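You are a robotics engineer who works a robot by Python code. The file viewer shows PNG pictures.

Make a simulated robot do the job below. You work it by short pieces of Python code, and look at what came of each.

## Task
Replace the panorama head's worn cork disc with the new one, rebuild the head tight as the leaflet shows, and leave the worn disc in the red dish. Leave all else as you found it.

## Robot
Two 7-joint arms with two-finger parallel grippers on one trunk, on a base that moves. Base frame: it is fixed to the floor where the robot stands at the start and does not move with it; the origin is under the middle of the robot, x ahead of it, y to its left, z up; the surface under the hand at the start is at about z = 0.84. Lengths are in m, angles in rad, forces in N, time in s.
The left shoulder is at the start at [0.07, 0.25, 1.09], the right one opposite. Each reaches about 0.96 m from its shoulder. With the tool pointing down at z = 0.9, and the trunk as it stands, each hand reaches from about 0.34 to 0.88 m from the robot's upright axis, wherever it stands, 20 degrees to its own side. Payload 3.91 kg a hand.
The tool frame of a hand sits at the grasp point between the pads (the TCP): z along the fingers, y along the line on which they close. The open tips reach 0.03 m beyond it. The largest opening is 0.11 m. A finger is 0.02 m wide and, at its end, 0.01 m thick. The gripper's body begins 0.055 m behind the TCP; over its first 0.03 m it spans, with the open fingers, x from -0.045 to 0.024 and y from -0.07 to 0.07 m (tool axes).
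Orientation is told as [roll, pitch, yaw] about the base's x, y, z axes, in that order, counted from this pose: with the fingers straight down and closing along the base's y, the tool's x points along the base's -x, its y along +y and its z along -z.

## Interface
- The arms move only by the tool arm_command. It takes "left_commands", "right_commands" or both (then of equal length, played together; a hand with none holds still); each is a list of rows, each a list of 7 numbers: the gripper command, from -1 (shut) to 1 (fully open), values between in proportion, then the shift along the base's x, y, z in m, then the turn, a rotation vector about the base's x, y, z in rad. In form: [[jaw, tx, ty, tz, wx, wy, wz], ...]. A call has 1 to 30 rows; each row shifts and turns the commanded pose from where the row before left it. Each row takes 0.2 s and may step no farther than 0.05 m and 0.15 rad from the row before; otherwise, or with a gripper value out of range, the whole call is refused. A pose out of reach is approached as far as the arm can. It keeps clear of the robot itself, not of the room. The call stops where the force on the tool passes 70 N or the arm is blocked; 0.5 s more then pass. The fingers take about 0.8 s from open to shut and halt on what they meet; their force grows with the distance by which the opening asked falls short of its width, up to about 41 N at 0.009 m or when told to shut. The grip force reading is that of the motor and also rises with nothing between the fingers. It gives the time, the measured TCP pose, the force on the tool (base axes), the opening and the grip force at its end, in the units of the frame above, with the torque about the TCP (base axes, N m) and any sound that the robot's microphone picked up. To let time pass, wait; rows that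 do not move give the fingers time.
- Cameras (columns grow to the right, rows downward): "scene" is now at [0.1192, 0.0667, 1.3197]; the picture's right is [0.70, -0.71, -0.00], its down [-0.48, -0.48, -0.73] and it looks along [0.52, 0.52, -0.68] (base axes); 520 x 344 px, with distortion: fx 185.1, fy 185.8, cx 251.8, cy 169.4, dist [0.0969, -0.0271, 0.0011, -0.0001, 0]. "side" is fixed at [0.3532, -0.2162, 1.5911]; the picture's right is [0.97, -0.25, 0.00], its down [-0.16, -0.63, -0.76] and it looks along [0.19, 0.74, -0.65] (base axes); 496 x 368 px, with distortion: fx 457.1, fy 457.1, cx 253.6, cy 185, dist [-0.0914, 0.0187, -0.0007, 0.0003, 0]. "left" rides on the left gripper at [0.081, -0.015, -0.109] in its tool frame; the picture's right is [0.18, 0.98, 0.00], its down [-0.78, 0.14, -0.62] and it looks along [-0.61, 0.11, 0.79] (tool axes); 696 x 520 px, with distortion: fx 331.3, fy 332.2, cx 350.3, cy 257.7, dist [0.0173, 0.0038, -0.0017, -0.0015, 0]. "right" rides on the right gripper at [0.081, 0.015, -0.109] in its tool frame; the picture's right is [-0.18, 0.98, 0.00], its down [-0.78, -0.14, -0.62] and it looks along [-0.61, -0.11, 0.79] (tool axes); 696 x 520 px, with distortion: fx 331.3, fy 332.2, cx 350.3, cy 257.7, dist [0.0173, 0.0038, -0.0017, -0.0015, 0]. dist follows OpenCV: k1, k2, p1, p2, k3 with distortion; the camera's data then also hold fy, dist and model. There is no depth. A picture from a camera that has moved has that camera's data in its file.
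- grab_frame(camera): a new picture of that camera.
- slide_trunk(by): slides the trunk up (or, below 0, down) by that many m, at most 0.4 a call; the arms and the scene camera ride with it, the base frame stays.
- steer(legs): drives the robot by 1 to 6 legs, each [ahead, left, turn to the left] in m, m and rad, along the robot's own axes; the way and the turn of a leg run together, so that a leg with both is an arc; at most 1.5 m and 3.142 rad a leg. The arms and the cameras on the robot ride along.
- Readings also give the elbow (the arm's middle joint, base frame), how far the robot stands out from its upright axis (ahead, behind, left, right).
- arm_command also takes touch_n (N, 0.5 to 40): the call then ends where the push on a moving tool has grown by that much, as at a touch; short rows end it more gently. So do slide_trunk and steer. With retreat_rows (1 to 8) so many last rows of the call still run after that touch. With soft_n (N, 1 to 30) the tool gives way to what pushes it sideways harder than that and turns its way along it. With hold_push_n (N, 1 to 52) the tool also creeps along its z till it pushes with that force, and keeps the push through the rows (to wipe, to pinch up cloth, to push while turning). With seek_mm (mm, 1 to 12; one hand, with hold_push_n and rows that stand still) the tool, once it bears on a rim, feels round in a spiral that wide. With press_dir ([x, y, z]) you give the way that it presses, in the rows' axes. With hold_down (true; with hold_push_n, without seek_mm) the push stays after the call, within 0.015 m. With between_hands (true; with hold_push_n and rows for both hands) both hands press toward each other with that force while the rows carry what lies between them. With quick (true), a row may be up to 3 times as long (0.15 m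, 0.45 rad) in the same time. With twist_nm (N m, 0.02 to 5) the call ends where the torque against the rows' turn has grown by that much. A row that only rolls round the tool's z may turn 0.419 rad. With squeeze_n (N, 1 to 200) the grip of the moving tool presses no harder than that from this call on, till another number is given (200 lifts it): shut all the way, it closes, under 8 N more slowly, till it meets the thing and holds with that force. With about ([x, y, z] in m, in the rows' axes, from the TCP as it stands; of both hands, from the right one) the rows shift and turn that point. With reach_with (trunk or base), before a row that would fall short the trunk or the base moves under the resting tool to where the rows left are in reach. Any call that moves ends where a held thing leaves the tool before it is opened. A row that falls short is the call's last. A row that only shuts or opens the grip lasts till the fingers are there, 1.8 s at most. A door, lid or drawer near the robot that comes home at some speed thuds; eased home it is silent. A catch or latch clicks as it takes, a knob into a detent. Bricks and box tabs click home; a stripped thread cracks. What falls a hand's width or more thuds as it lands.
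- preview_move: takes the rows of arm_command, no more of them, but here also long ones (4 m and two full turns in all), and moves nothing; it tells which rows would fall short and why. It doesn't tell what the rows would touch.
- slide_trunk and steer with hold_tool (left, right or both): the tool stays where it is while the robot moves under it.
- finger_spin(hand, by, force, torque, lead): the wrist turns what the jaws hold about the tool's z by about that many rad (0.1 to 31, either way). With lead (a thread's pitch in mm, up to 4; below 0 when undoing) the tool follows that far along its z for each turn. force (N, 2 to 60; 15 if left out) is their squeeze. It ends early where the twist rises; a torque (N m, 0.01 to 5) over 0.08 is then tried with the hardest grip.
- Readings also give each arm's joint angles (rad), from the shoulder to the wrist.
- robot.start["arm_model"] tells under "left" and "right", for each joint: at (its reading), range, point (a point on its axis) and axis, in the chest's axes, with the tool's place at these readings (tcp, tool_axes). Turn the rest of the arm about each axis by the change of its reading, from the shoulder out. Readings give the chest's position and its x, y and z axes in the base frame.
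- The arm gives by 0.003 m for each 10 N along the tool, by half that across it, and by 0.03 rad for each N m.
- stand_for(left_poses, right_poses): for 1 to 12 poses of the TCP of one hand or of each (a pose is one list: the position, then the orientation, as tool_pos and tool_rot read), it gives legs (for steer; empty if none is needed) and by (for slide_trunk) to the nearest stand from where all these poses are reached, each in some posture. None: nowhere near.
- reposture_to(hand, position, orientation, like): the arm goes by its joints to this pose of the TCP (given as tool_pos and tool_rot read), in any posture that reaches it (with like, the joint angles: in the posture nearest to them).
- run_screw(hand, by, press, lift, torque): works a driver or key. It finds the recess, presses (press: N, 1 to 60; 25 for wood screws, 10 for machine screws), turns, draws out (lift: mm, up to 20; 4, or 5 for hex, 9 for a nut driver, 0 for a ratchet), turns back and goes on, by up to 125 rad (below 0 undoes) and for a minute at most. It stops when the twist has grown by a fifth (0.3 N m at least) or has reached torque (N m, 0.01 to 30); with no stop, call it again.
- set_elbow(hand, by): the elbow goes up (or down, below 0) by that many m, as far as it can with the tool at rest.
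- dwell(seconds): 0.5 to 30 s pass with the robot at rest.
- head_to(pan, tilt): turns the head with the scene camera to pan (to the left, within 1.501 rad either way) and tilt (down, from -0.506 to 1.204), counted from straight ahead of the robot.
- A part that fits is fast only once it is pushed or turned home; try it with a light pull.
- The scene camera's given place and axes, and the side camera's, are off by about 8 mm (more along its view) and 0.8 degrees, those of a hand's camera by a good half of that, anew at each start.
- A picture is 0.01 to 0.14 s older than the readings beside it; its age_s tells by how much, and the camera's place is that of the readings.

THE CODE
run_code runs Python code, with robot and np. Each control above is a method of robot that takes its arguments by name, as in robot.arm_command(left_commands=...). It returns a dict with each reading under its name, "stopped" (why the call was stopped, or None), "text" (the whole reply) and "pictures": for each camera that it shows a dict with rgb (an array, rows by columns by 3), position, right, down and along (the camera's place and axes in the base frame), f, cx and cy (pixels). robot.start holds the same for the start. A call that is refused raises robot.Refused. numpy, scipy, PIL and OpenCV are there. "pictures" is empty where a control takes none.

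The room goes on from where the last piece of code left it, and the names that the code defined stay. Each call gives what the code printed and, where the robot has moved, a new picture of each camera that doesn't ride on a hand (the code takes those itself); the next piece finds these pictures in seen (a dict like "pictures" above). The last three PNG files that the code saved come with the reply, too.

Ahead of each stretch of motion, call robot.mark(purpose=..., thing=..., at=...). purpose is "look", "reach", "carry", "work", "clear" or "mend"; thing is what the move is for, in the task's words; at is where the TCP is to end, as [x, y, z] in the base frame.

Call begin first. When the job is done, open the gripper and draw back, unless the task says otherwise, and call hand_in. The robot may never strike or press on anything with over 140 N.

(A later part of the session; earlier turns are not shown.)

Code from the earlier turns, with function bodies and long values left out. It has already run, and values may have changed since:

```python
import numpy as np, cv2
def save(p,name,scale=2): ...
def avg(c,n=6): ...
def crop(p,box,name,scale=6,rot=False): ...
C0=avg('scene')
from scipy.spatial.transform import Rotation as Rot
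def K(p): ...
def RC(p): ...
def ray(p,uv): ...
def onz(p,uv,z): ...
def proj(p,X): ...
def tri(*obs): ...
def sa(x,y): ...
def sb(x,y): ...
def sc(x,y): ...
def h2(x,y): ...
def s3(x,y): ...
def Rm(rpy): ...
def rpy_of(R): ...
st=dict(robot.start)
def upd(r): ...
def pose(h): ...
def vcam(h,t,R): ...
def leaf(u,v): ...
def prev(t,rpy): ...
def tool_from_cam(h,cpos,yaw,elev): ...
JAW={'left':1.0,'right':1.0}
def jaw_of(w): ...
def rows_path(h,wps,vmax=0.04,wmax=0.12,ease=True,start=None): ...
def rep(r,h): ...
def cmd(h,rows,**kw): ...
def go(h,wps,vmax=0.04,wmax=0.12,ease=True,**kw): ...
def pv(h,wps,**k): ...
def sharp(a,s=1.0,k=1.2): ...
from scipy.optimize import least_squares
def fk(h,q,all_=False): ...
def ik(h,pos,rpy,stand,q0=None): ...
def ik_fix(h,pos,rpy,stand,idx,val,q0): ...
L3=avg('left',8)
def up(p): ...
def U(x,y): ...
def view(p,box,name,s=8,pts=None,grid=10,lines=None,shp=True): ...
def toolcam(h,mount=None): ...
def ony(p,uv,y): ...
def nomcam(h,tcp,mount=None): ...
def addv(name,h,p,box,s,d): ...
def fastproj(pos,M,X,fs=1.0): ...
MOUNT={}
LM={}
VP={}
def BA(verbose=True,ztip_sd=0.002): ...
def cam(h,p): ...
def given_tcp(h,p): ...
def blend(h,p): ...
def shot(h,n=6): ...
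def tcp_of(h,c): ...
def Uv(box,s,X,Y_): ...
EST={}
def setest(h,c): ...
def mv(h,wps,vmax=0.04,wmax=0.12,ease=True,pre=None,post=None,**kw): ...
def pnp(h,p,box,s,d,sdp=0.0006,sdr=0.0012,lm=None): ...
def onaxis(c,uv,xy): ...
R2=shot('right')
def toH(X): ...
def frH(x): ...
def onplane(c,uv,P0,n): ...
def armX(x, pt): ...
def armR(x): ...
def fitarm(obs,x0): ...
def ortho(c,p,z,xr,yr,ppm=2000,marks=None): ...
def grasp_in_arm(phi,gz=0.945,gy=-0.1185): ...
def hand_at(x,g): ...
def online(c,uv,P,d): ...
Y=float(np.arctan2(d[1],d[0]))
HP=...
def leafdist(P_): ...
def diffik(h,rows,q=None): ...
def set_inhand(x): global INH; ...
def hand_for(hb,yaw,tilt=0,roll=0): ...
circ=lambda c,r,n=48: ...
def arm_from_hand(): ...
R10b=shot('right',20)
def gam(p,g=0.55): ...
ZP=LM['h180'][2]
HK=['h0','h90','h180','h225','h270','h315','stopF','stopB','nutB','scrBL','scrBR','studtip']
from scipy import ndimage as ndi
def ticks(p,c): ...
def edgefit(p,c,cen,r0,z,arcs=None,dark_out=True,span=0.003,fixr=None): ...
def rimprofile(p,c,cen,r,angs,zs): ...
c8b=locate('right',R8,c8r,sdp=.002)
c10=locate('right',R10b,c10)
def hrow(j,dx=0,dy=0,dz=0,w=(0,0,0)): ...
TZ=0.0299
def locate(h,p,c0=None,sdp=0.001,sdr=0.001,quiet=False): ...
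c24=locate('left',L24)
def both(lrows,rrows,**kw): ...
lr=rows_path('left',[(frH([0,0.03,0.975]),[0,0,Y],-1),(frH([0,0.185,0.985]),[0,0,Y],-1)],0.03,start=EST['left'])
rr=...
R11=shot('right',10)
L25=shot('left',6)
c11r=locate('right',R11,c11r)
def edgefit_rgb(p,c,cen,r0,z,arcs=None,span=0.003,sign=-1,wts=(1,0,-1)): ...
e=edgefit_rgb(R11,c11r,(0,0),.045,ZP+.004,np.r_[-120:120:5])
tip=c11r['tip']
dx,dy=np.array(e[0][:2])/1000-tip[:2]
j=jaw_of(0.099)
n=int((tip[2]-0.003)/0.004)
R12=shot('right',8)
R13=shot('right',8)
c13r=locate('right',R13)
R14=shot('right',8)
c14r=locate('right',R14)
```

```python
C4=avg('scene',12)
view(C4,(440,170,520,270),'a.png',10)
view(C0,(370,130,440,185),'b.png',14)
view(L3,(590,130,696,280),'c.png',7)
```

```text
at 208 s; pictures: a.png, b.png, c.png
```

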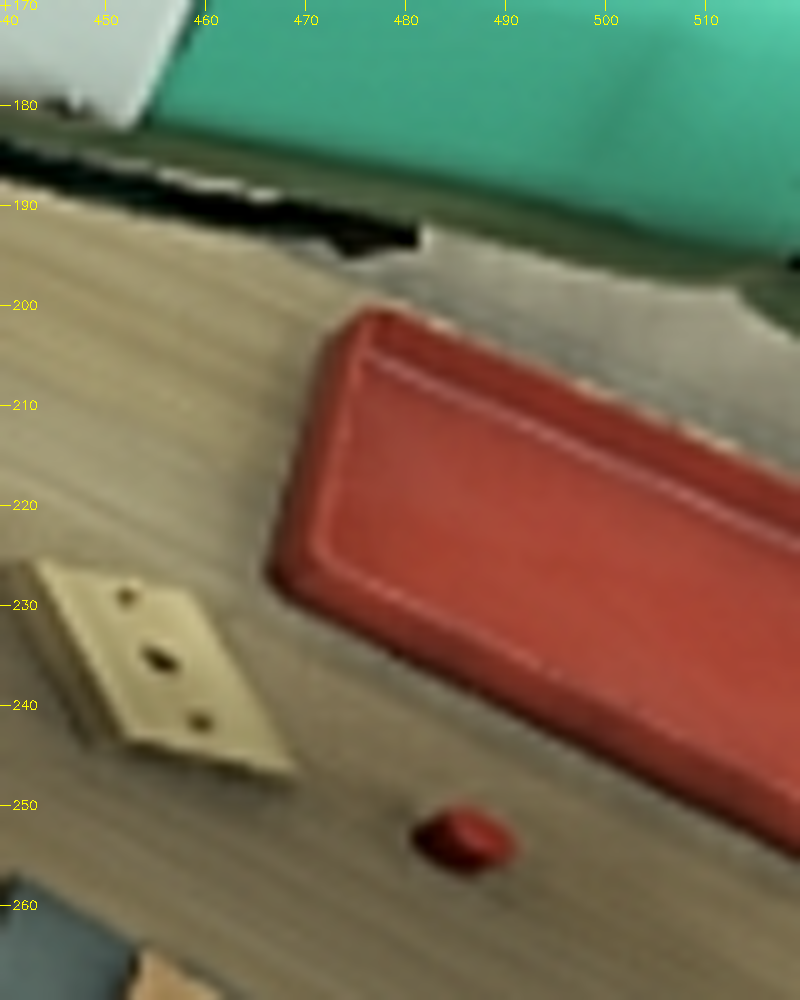

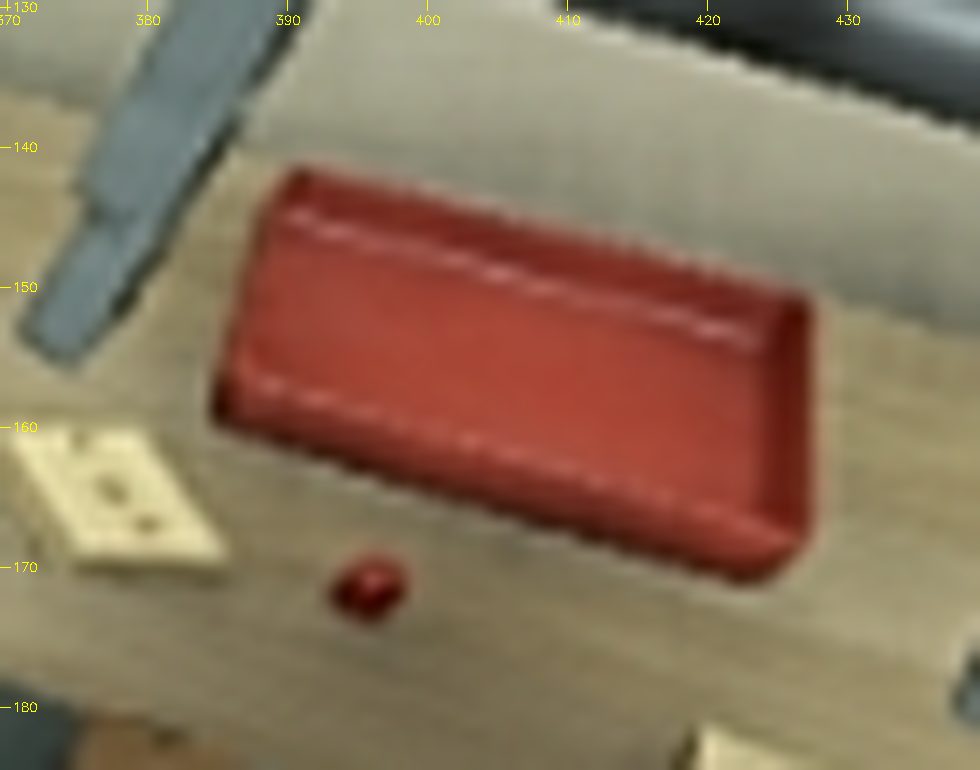

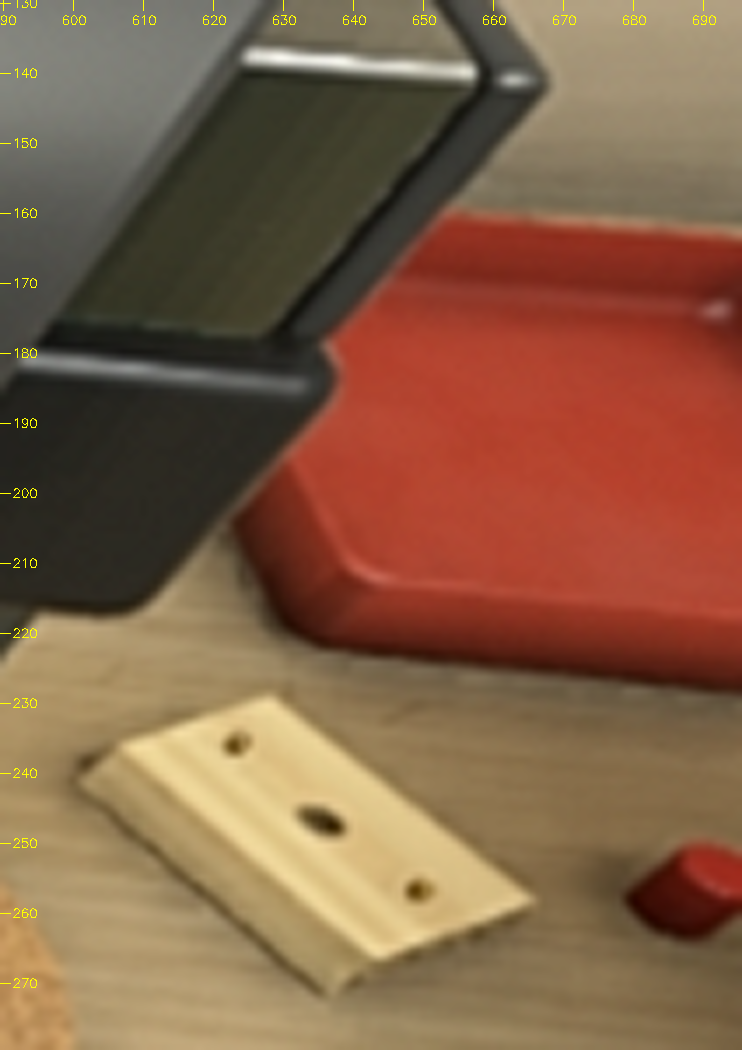

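```python
c10=locate('right',R10b,c10,quiet=True)
def s_(box,s,X,Y_): return (box[0]+X/s-.5,box[1]+Y_/s-.5)
# shared points
plate2=tri((c10,Uv((0,0),2,738,398)),(VP['L3'],Uv((590,130),7,321,821)),(cam('right',R2),Uv((0,0),2.2,585,485)));print('plate2',toH(plate2[0]),plate2[1])
red2=tri((c10,Uv((0,0),2,822,391)),(VP['L3'],Uv((590,130),7,712,868)),(cam('right',R2),Uv((0,0),2.2,675,464)));print('red2',toH(red2[0]),red2[1])
nd=tri((c10,Uv((0,0),2,583,463)),(VP['L2'],Uv((0,0),2,1125,532)));print('new disc',toH(nd[0]),nd[1])
pl1=tri((c10,Uv((0,0),2,585,754)),(cam('right',R2),Uv((0,0),2.2,433,904)),(c8b,Uv((0,0),2,414,566)));print('plate1',toH(pl1[0]),pl1[1])
# calibrate the first scene picture
pts=[(plate2[0],s_((370,130),14,110,487)),(red2[0],s_((370,130),14,375,573)),(nd[0],s_((220,130),7,872,210)),(pl1[0],s_((220,130),7,744,407)),(LM['scrFR'],s_((220,130),7,398,460)),(LM['scrFL'],s_((220,130),7,96,311)),(LM['scrBL'],s_((220,130),7,311,107)),(LM['lBR'],s_((220,130),7,716,158))]
def adj(p,x):
    q=dict(p);q['position']=p['position']+x[:3];M=RC(p)@Rot.from_rotvec(x[3:]).as_matrix();q['right'],q['down'],q['along']=M;return q
s=least_squares(lambda x:np.r_[(proj(adj(C0,x),[a for a,b in pts])-np.array([b for a,b in pts])).ravel()/.3,x[:3]/.008,x[3:]/.014],np.zeros(6),x_scale=.001);print(s.x,(s.fun[:-6]*.3).round(1))
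C0c=adj(C0,s.x)
print('FL rim',toH(tri((C0c,s_((370,130),14,240,375)),(VP['L3'],Uv((590,130),7,362,578)))[0]))
for z in (0.855,0.86):
    print(z,[toH(onz(C0c,s_((370,130),14,*q),z)).round(3) for q in [(232,378),(295,167),(815,292),(805,548)]], toH(onz(VP['L3'],Uv((590,130),7,355,580),z)).round(3),toH(onz(VP['L3'],Uv((590,130),7,600,222),z)).round(3))
print('foot',toH(onz(VP['L3'],Uv((590,130),7,310,645),.84)),toH(onz(C0c,s_((370,130),14,765,587),.84)))
print('floor BR',toH(onz(VP['L3'],Uv((590,130),7,718,311),.844)),toH(onz(C0c,s_((370,130),14,752,340),.844)),toH(onz(C0c,s_((370,130),14,288,213),.844)))
```

```text
plate2 [ 0.2423 -0.3262  0.8506] [array([0.3, 0.6]), array([ 0.1, -0.6]), array([-0.2, -0.1])]
red2 [ 0.2416 -0.3857  0.849 ] [array([-0.2,  0.9]), array([ 0.6, -1.6]), array([0.3, 0.4])]
new disc [ 0.1875 -0.2197  0.8639] [array([0. , 0.2]), array([ 0. , -0.2])]
plate1 [ 0.021  -0.2061  0.8509] [array([-0.1,  0.1]), array([-0.1, -0.2]), array([ 0.3, -0.1])]
[-0.0039  0.0043  0.0052  0.0038  0.0006 -0.0094] [-0.1 -0.1 -0.   0.2  0.1 -0.2 -0.1 -0.3  0.   0.  -0.1  0.1 -0.2  0.1  0.3  0.1]
FL rim [ 0.2988 -0.3459  0.8593]
0.855 [array([ 0.303, -0.345,  0.855]), array([ 0.425, -0.347,  0.855]), array([ 0.43 , -0.47 ,  0.855]), array([ 0.302, -0.468,  0.855])] [ 0.304 -0.349  0.855] [ 0.43  -0.438  0.855]
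0.86 [array([ 0.295, -0.344,  0.86 ]), array([ 0.416, -0.346,  0.86 ]), array([ 0.421, -0.467,  0.86 ]), array([ 0.293, -0.465,  0.86 ])] [ 0.297 -0.344  0.86 ] [ 0.422 -0.431  0.86 ]
foot [ 0.3017 -0.3504  0.84  ] [ 0.3031 -0.4676  0.84  ]
floor BR [ 0.4177 -0.4626  0.844 ] [ 0.4156 -0.4614  0.844 ] [ 0.4181 -0.3512  0.844 ]
at 208 s; pictures: none, as the robot has not moved
```

```python
for a,b in [((150,667),(726,268)),((52,215),(719,78))]:
    X=tri((VP['L1'],Uv((0,0),2,*a)),(C0c,s3(*b)));print('poster',toH(X[0]),X[1])
print('table back',toH(onz(VP['L1'],Uv((0,0),2,1250,753),.84)),toH(onz(c10,Uv((0,0),2,1300,240),.84)))
DC=np.array([0.357,-0.406]);DY=Y-0.75
setest('right',c14r);t,R=EST['right']
up1=[hrow(-1,0.0003,0,.004)]*2+[hrow(-1,0,0,.007)]*2+[hrow(-1,0,0,.012)]*2
t1=t+np.sum(np.array(up1)[:,1:4],0)
wps=[(frH([0.03,-0.04,0.985]),[0,0,Y-0.06],-1),(frH([0.10,-0.20,0.99]),[0,0,Y-0.3],-1),(frH([0.27,-0.36,0.98]),[0,0,Y-0.62],-1),(frH([0.345,-0.402,0.955]),[0,0,DY],-1),(frH([*DC,0.925]),[0,0,DY],-1)]
rr=up1+rows_path('right',wps,0.033,start=(t1,R));print(len(rr))
print(robot.preview_move(right_commands=rr+[[-1,0,0,-.05,0,0,0]])['text']);print(diffik('right',rr+[[-1,0,0,-.05,0,0,0]])[-1])
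tt,RR=t.copy(),R.copy();m=[]
for r_ in rr:
    tt=tt+r_[1:4];RR=Rot.from_rotvec(r_[4:]).as_matrix()@RR;m.append(leafdist(tt+HP@RR.T))
print(np.round(m,3))
```

```text
poster [0.4607 0.4565 0.9075] [array([0.7, 1.7]), array([0.1, 0.5])]
poster [0.4608 0.4558 1.1983] [array([ 1.1, -0.2]), array([ 0.2, -0.1])]
table back [ 0.4571 -0.3325  0.84  ] [ 0.3636 -0.8506  0.84  ]
25
every row is in reach
(array([ 1.67,  0.32, -1.94,  0.86, -1.27,  1.38, -1.9 ]), array([ 0.661, -0.161,  1.126]))
[0.205 0.207 0.21  0.214 0.219 0.225 0.219 0.205 0.192 0.179 0.165 0.152 0.139 0.123 0.108 0.101 0.106 0.115 0.129 0.139 0.154 0.169 0.185 0.192 0.191]
at 208 s; pictures: scene, side
```

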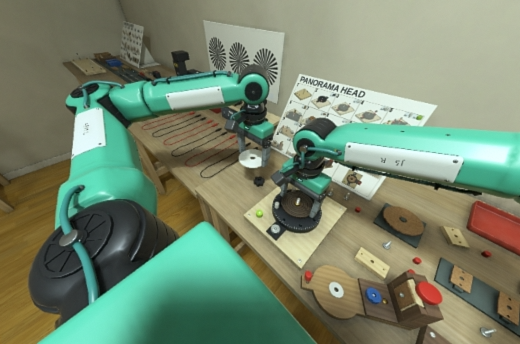

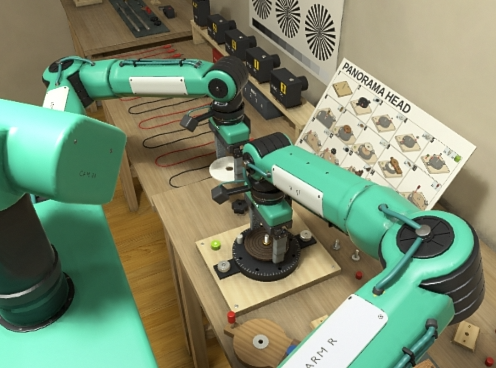

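```python
assert JAW['right']==-1
robot.mark(purpose='carry',thing='worn cork disc',at=list(map(float,frH([*DC,0.874]))))
cmd('right',rr);print(st['right_elbow'],st['right_joint angles'])
R15=shot('right',8);c15r=cam('right',R15)
sq=lambda h,z:frH([[DC[0]+a*h,DC[1]+b*h,z] for a,b in[(-1,-1),(-1,1),(1,1),(1,-1),(-1,-1)]])
view(R15,(100,130,600,520),'a.png',3,lines=[proj(c15r,sq(.063,.859))])
L26=shot('left',6);view(L26,(490,280,696,520),'b.png',4)
```

```text
t 213.6 stop None | pos [0.9605, 0.0652, 0.9245] rot [0.0, -0.004, -0.55] F [0.1, 0.2, -0.4] T [0.02, -0.01, 0.01] w 0.0892 gf 9.5
    right joints allow a turn about the tool's z of: [5.061, -1.047]
[0.654, -0.1581, 1.1505] [1.738, 0.307, -1.92, 0.834, -1.255, 1.457, -1.908]
at 214 s; pictures: scene, side, a.png, b.png
```

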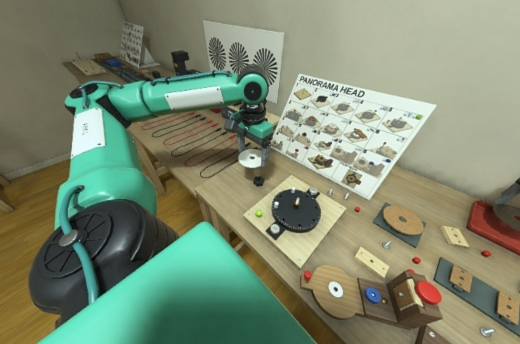

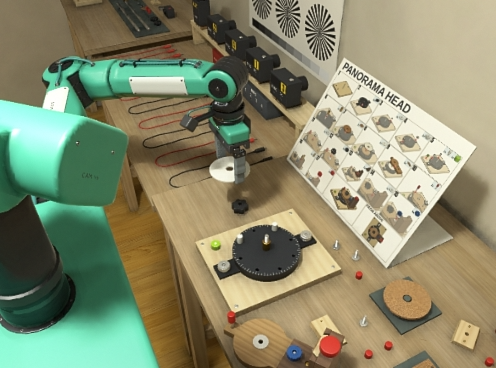

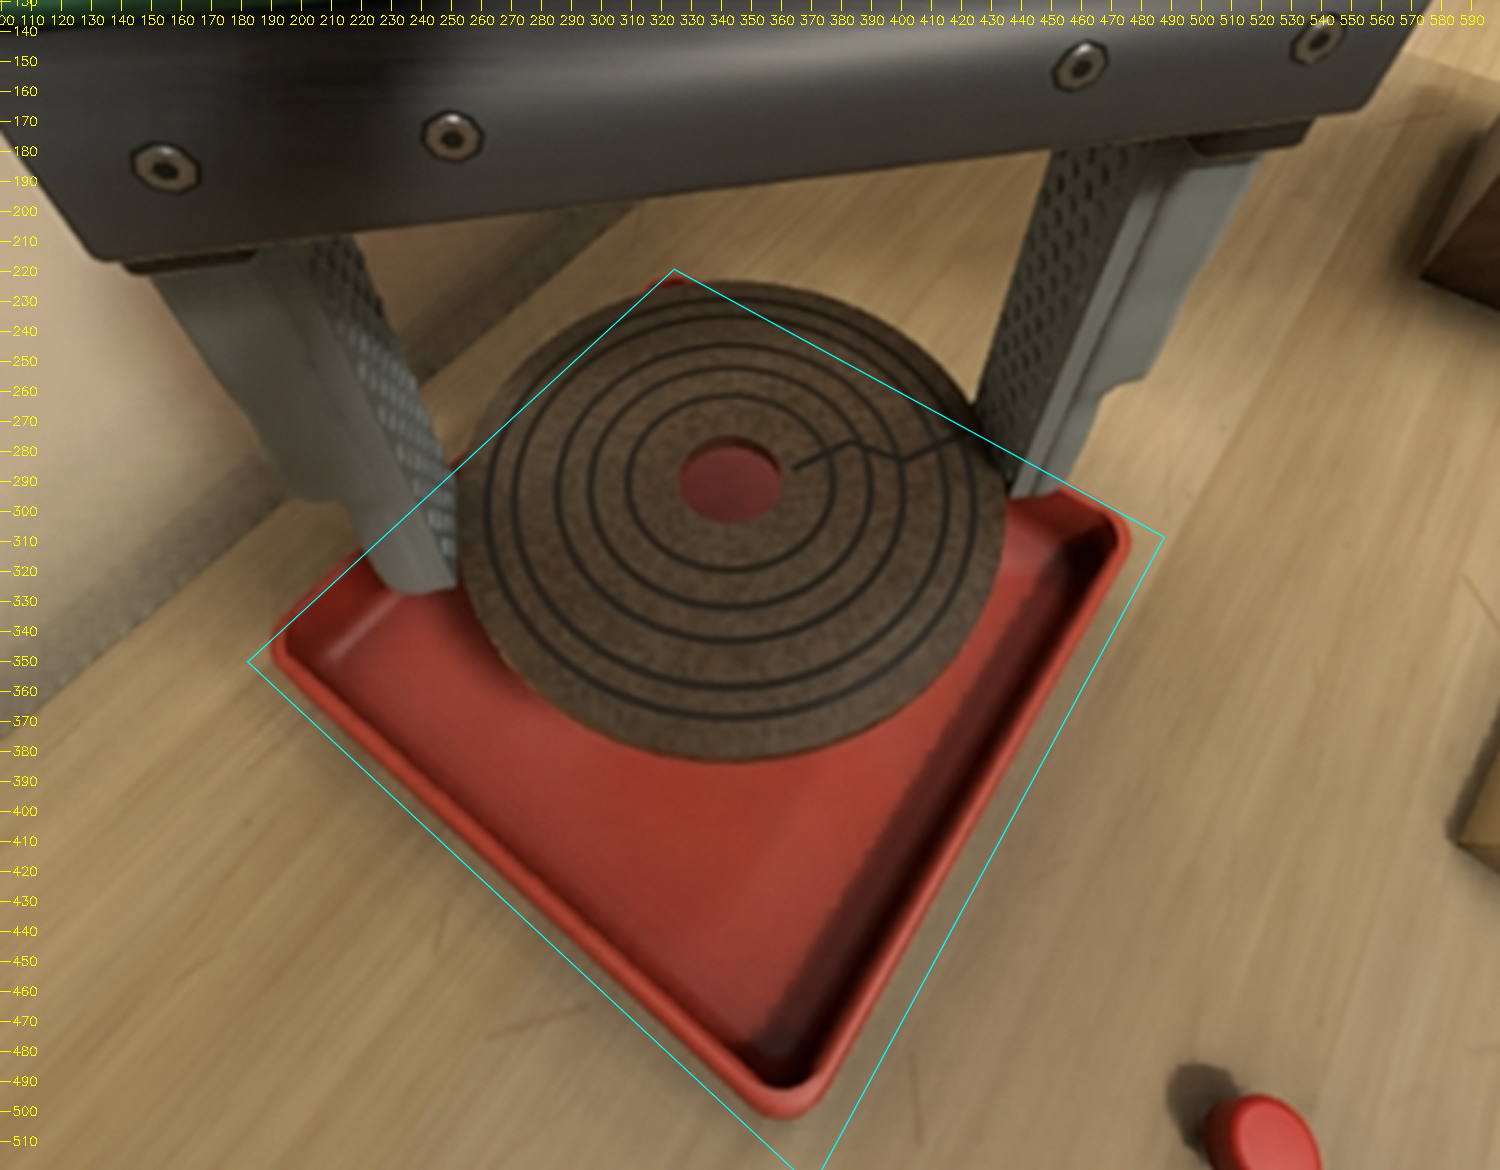

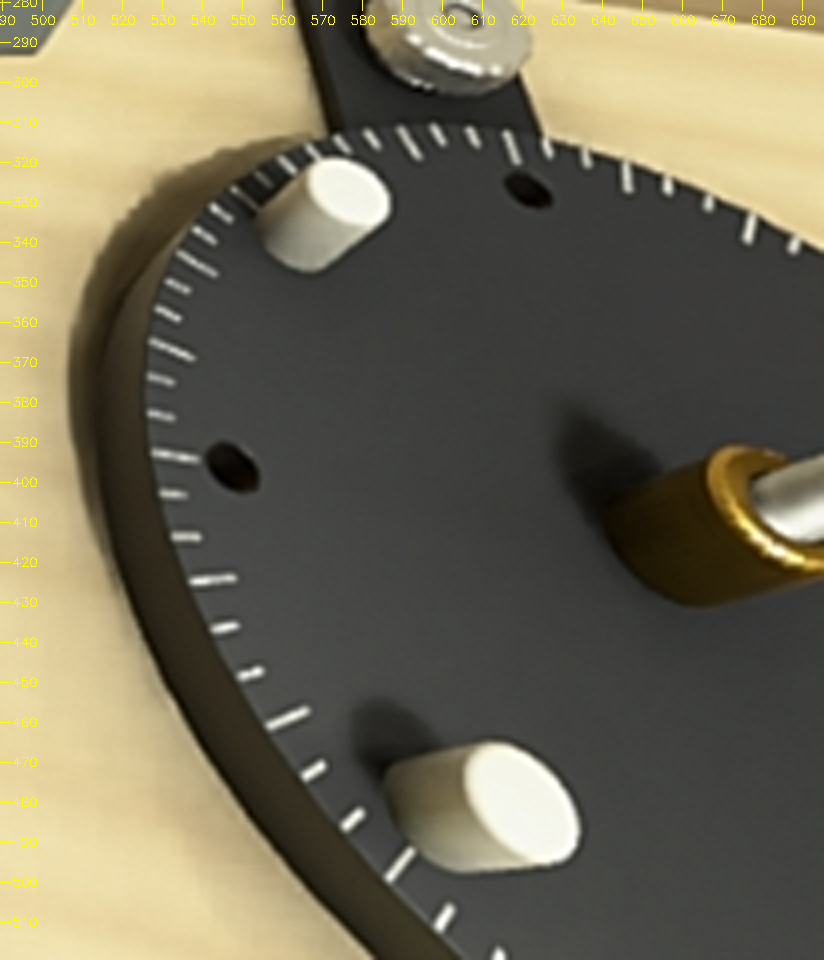

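```python
print([toH(onz(c15r,Uv((100,130),3,*q),.859)).round(4) for q in [(500,870),(980,820),(320,585),(1090,502)]])
cmd('right',[hrow(-1,.0008,-.0003,-.01)]*4+[hrow(-1,0,0,-.003)]*2+[hrow(-1,0,0,-.0015)]*7,touch_n=2.5)
R16=shot('right',6);view(R16,(100,130,600,520),'a.png',2.5)
```

```text
[array([ 0.3571, -0.3456,  0.859 ]), array([ 0.2979, -0.3992,  0.859 ]), array([ 0.4218, -0.361 ,  0.859 ]), array([ 0.3093, -0.4678,  0.859 ])]
t 216.6 stop stopped in row 9 (right hand): the force on the tool changed by as much as was asked; the commanded pose now lies on the row's line, as far along as the tool got | pos [0.9647, 0.0639, 0.8749] rot [0.007, -0.001, -0.548] F [-0.8, -0.4, -0.1] T [0.01, 0.0, 0.0] w 0.0892 gf 9.6
    right joints allow a turn about the tool's z of: [5.061, -1.047] / stopped in row 9 (right hand): the force on the tool changed by as much as was asked; the commanded pose now lies on the row's line, as far along as the tool got
at 217 s; pictures: scene, side, a.png
```

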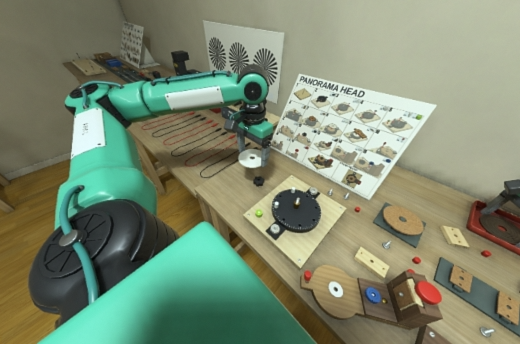

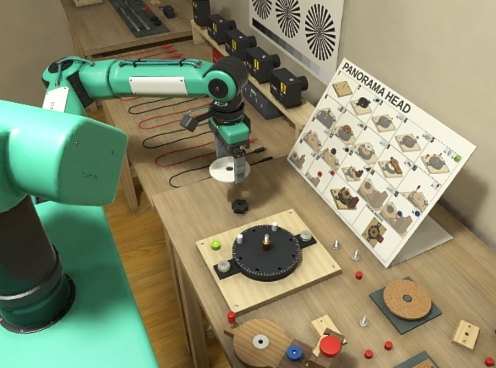

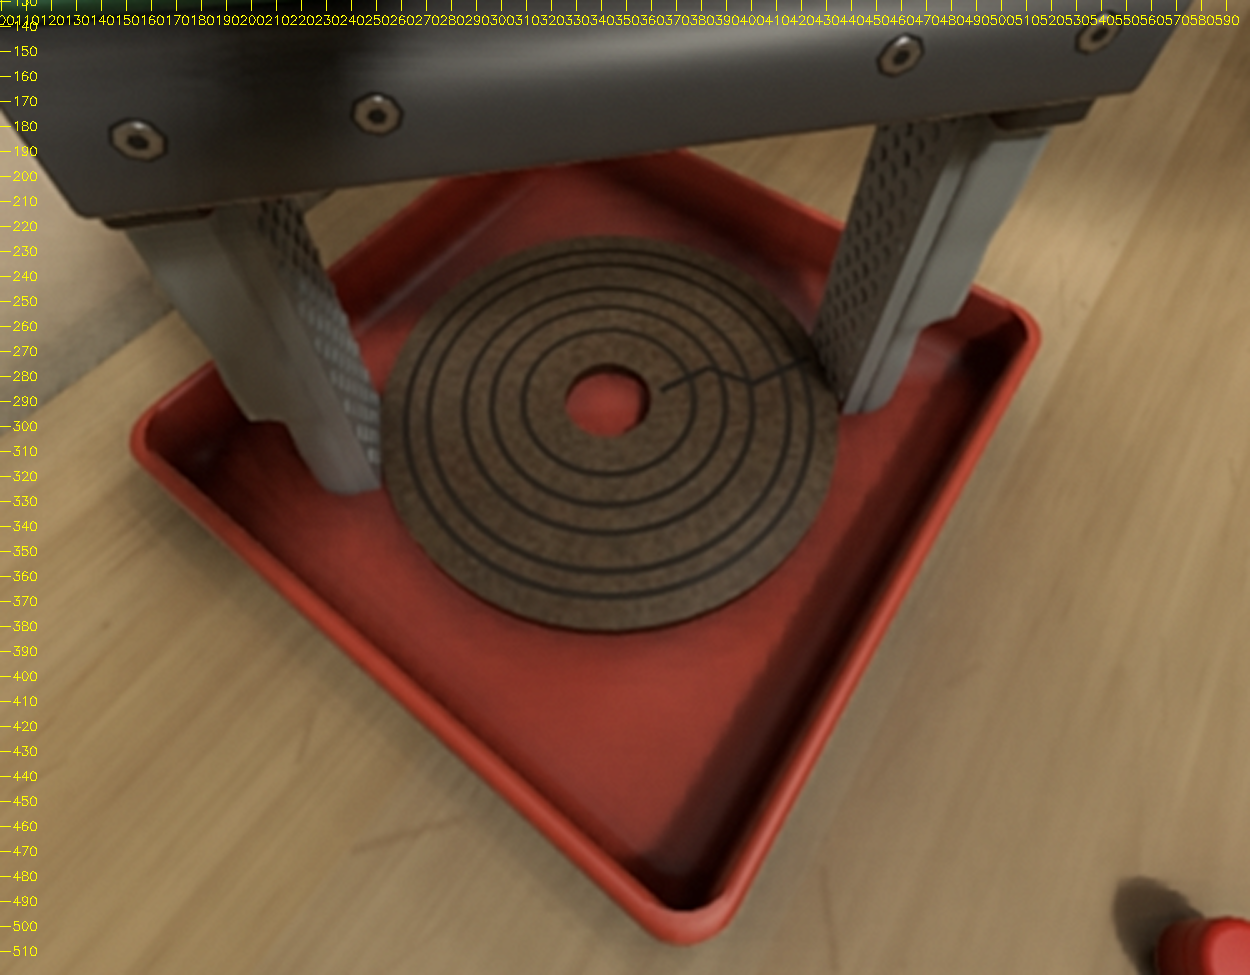

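```python
EST['right']=R16['tcp'];t,R=EST['right'];ND=toH(nd[0])
robot.mark(purpose='clear',thing='worn cork disc',at=list(map(float,t+[0,0,.05])))
cmd('right',[[jaw_of(0.097),0,0,0,0,0,0]])
mv('right',[(t+[0,0,.03],None,None),(frH([0.345,-0.395,0.94]),[0,0,DY+0.04],jaw_of(0.099))],vmax=0.025,ease=False)
R17=shot('right',4)
EST['right']=R17['tcp']
robot.mark(purpose='reach',thing='new cork disc',at=list(map(float,frH([*ND[:2],0.890]))))
mv('right',[(frH([0.24,-0.30,0.95]),[0,0,Y-0.3],jaw_of(0.106)),(frH([0.192,-0.228,0.935]),[0,0,Y-0.05],jaw_of(0.106)),(frH([*ND[:2],0.912]),[0,0,Y-0.05],jaw_of(0.106))],vmax=0.03)
R18=shot('right',10);c18r=cam('right',R18)
view(R18,(150,160,540,480),'a.png',3.6,lines=[proj(c18r,circ(frH(ND),.045))])
view(R17,(100,130,600,520),'b.png',2)
```

```text
t 217.2 stop None | pos [0.9647, 0.0634, 0.875] rot [0.004, -0.003, -0.547] F [0.2, -0.7, -0.2] T [0.01, 0.0, -0.01] w 0.097 gf 0.1
    right joints allow a turn about the tool's z of: [5.061, -1.047]
t 218.4 stop None | pos [0.9448, 0.0759, 0.9409] rot [-0.003, -0.003, -0.508] F [0.9, 1.3, 0.0] T [-0.02, 0.01, 0.02] w 0.0991 gf 0.0
    right joints allow a turn about the tool's z of: [5.061, -1.047]
t 221.0 stop None | pos [0.7567, 0.215, 0.9113] rot [0.003, -0.002, 0.16] F [0.3, -0.2, 1.0] T [0.01, 0.01, 0.02] w 0.1084 gf 0.1
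    right joints allow a turn about the tool's z of: [5.236, -1.047]
at 221 s; pictures: scene, side, a.png, b.png
```

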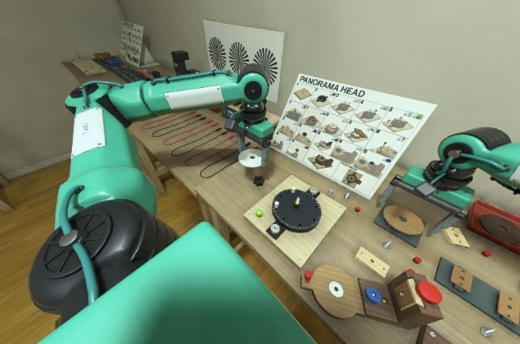

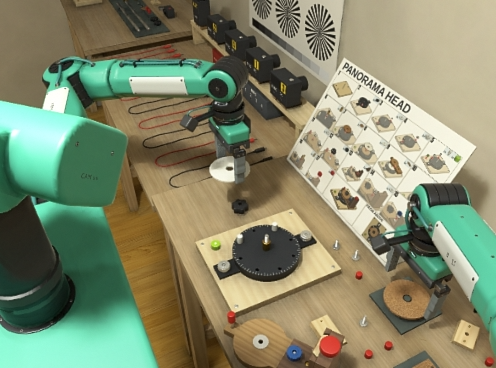

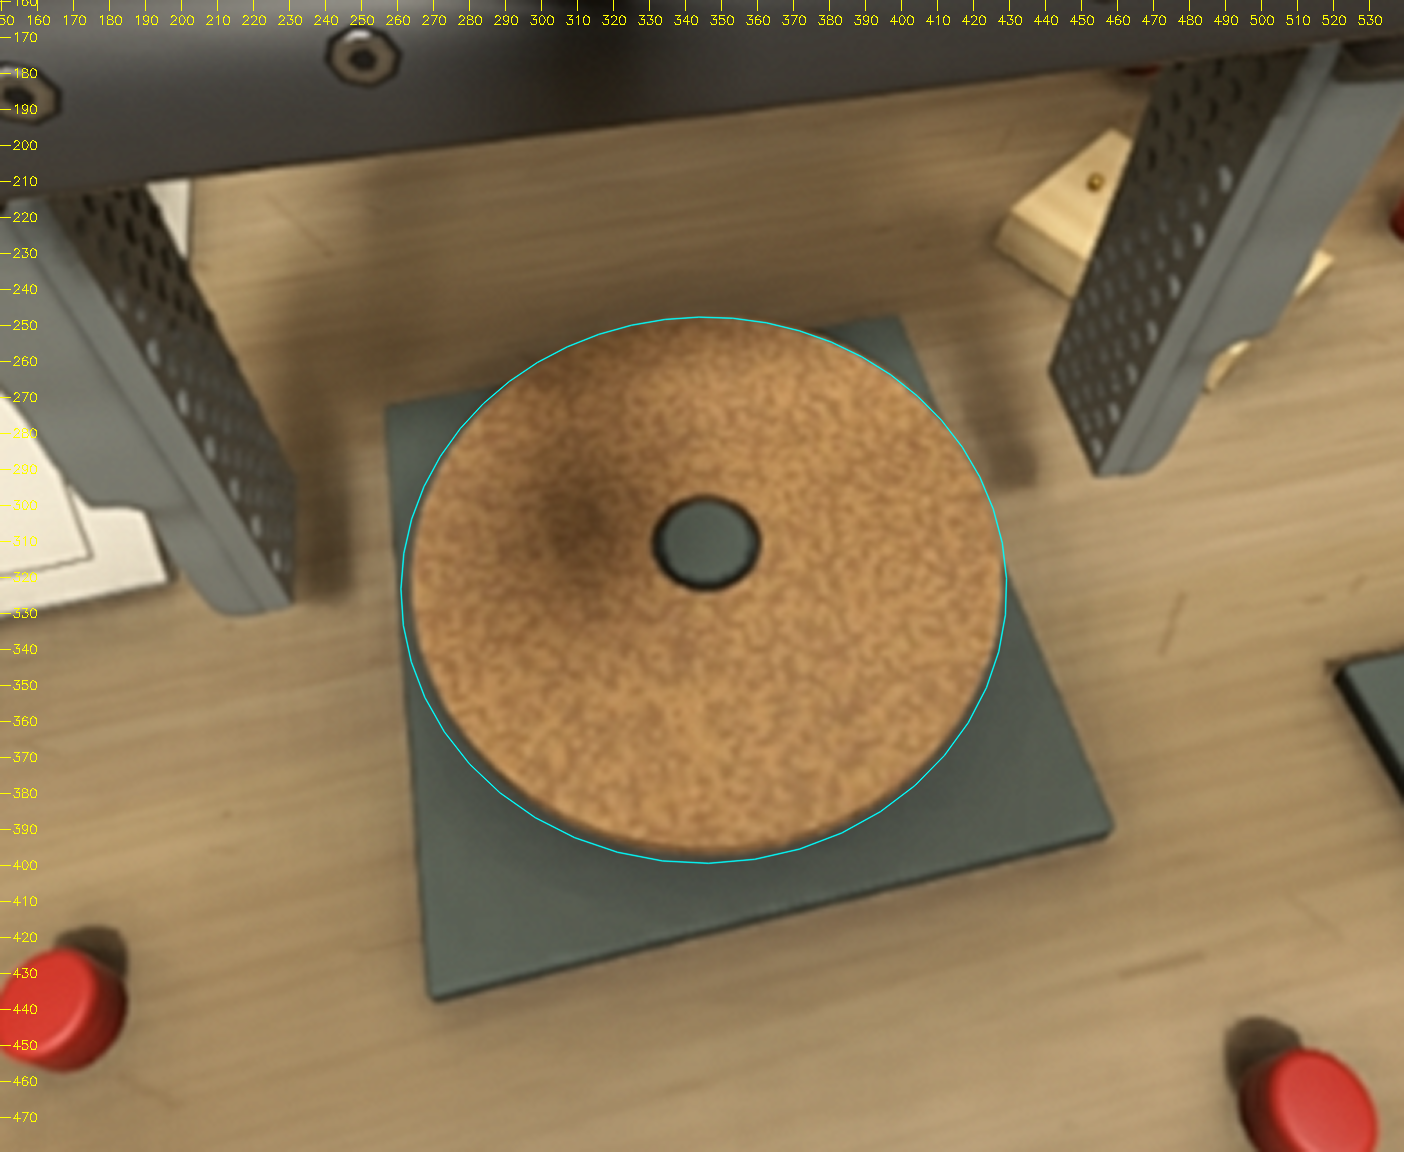

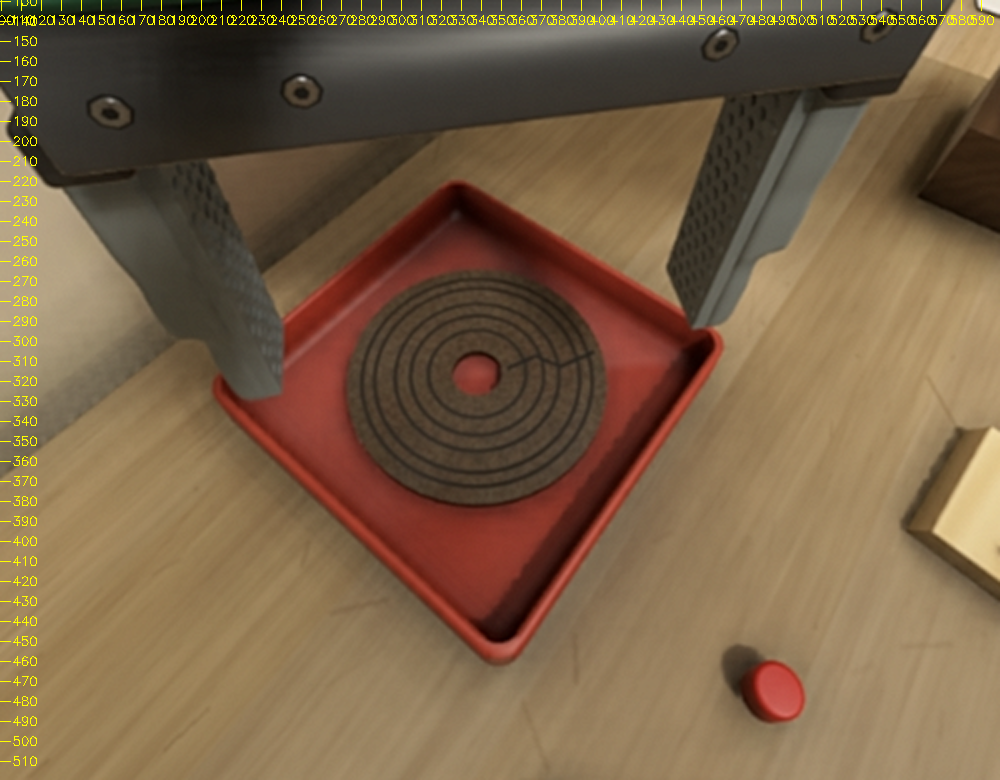

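```python
def discfit(p,h,c0,th,wts,arcs,r=0.045,span=0.003,toponly=False,free_tilt=False,sign=None,name=None):
    """disc in the tool frame; c0 = centre of its upper face. Silhouette = upper rim on the far side, lower rim on the near side."""
    tc_=toolcam(h,MOUNT[h]);g=p['rgb'].astype(np.float32)@np.array(wts,np.float32);x=np.r_[c0,0,0];pos=np.array(tc_['position']);M=RC(tc_)
    def pts(x,a,rr):
        Rt=Rot.from_rotvec([x[3],x[4],0]).as_matrix();n=np.array([np.cos(a),np.sin(a),0]);near=(pos-x[:3]-r*n)@n>0 and not toponly
        return x[:3]+(rr[:,None]*n+[0,0,th if near else 0])@Rt.T
    for it in range(3):
        O=[];sp=span if it==0 else 0.0015
        for a in np.radians(arcs):
            rr=np.arange(r-sp,r+sp,0.0001);uv=fastproj(pos,M,pts(x,a,rr)).astype(np.float32)
            I=cv2.remap(g,uv[None,:,0],uv[None,:,1],cv2.INTER_CUBIC)[0];d=ndi.gaussian_filter1d(I,3,order=1);d=abs(d) if sign is None else d*sign
            k=d.argmax();O.append((a,uv[k],(uv[-1]-uv[0])/np.linalg.norm(uv[-1]-uv[0])))
        f=lambda x:np.r_[[(fastproj(pos,M,pts(x,a,np.array([r])))[0]-u)@n/.4 for a,u,n in O],x[3:]/(0.03 if free_tilt else 1e-4)]
        s=least_squares(f,x,loss='cauchy',x_scale=.001);x=s.x
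    if name: view(p,(190,190,500,430),name,4,[o[1] for o in O],lines=[fastproj(pos,M,np.vstack([pts(x,a,np.array([r])) for a in np.linspace(0,6.284,73)]))])
    return x,np.median(abs(s.fun))*.4
AR=np.r_[-70:71:5,115:246:5]
xw,e=discfit(R16,'right',(0,0,.026),.004,(1,-1,0),AR,sign=1,name='a.png');print('worn in hand',xw*1000,e)
xn,e=discfit(R18,'right',(0,0,.051),.004,(1,0,-1),np.r_[0:360:5],sign=-1,toponly=True,name='b.png');print('new, top edge',xn*1000,e)
xn2,e=discfit(R18,'right',(0,0,.051),.004,(1,0,-1),np.r_[0:360:5],sign=-1);print('new, outline',xn2*1000,e)
print(R18['tcp'][0],R18['tcp'][0]+R18['tcp'][1]@xn[:3])
```

```text
worn in hand [-2.2598 -0.4714 28.1886 -0.0042  0.0023] 0.26463357216577726
new, top edge [-2.0978 -1.691  50.4937 -0.0007 -0.0059] 0.2858245714959214
new, outline [-2.8095 -1.8125 51.0994 -0.0025  0.0029] 0.16452731796445638
[0.7566 0.2156 0.9112] [0.759  0.2144 0.8607]
at 221 s; pictures: a.png, b.png
```

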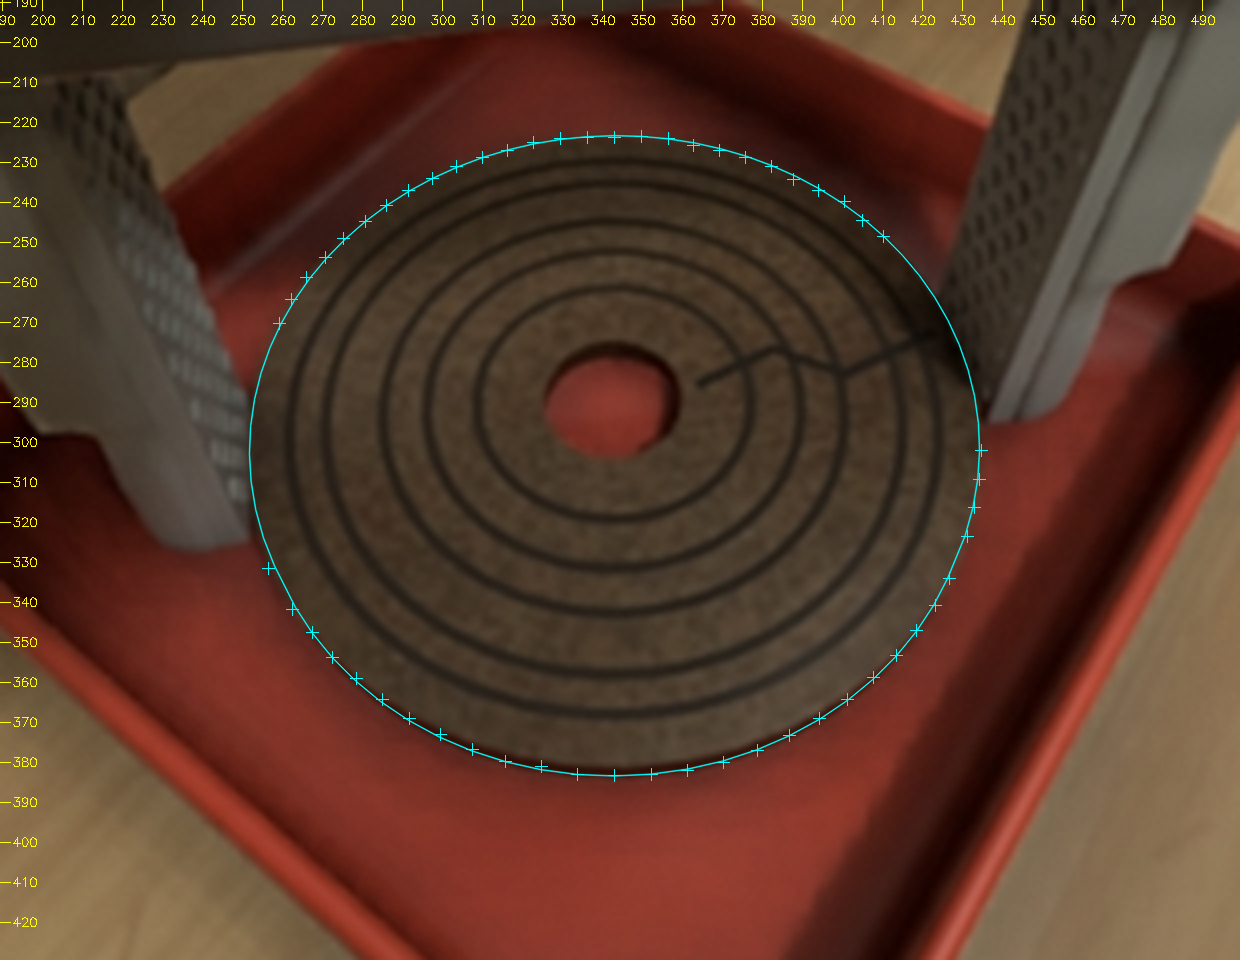

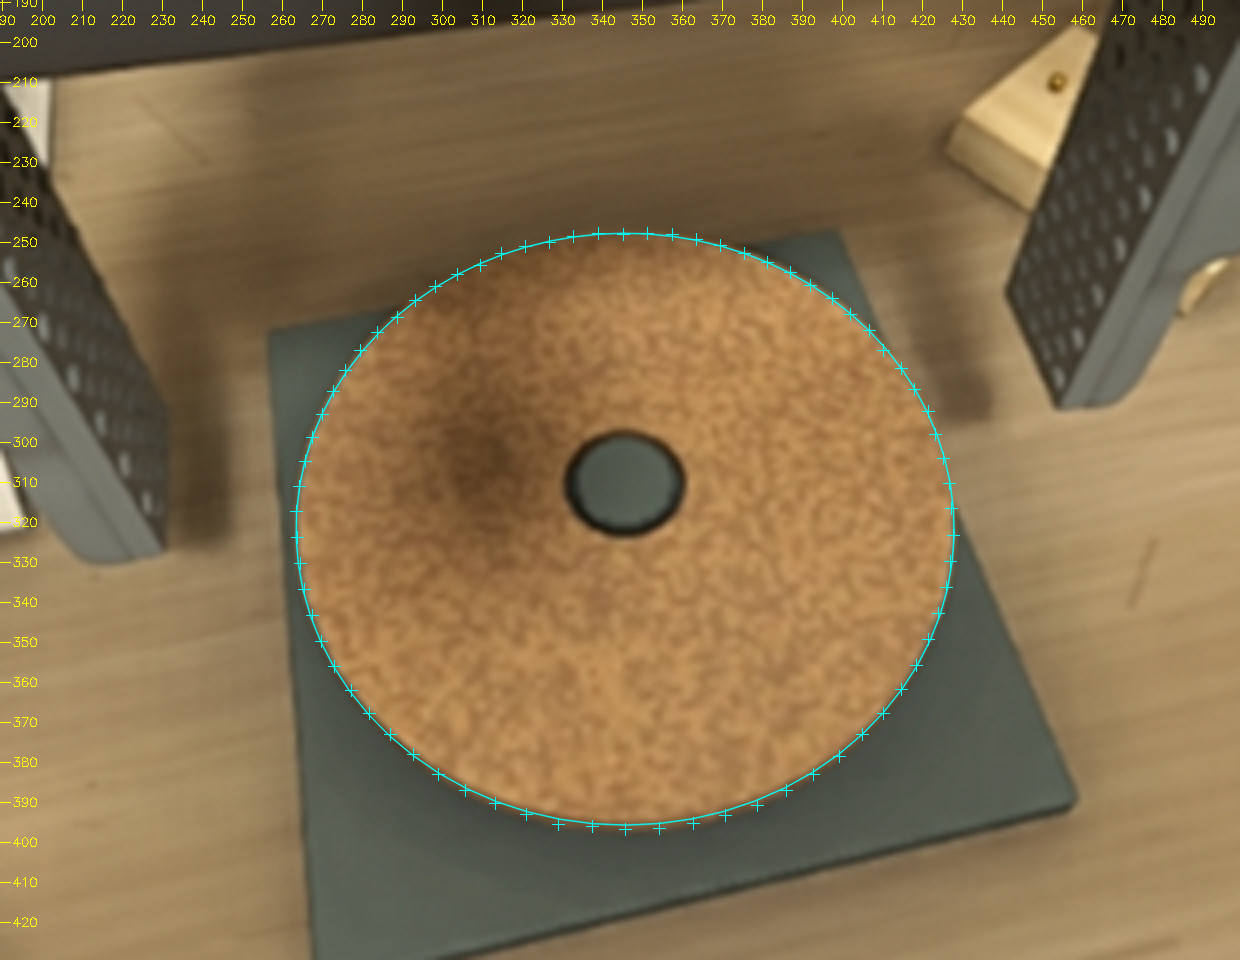

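```python
R=R18['tcp'][1];d=R@np.array([-0.0017,-0.0013,0.0232]);j=jaw_of(0.098)
cmd('right',[[j,*(d*w),0,0,0] for w in (.25,.3,.25,.13,.07)])
R19=shot('right',8)
x19,e=discfit(R19,'right',(-.001,0,.028),.004,(1,0,-1),AR,sign=-1,name='a.png');print(x19*1000,e)
```

```text
t 222.7 stop None | pos [0.7589, 0.214, 0.8884] rot [0.003, -0.002, 0.16] F [-0.6, 0.5, 0.2] T [0.01, -0.03, 0.02] w 0.0991 gf 0.1
    right joints allow a turn about the tool's z of: [5.236, -1.047]
[-1.7478 -0.3424 27.1363 -0.0012  0.0022] 0.2384736245871392
at 223 s; pictures: scene, side, a.png
```

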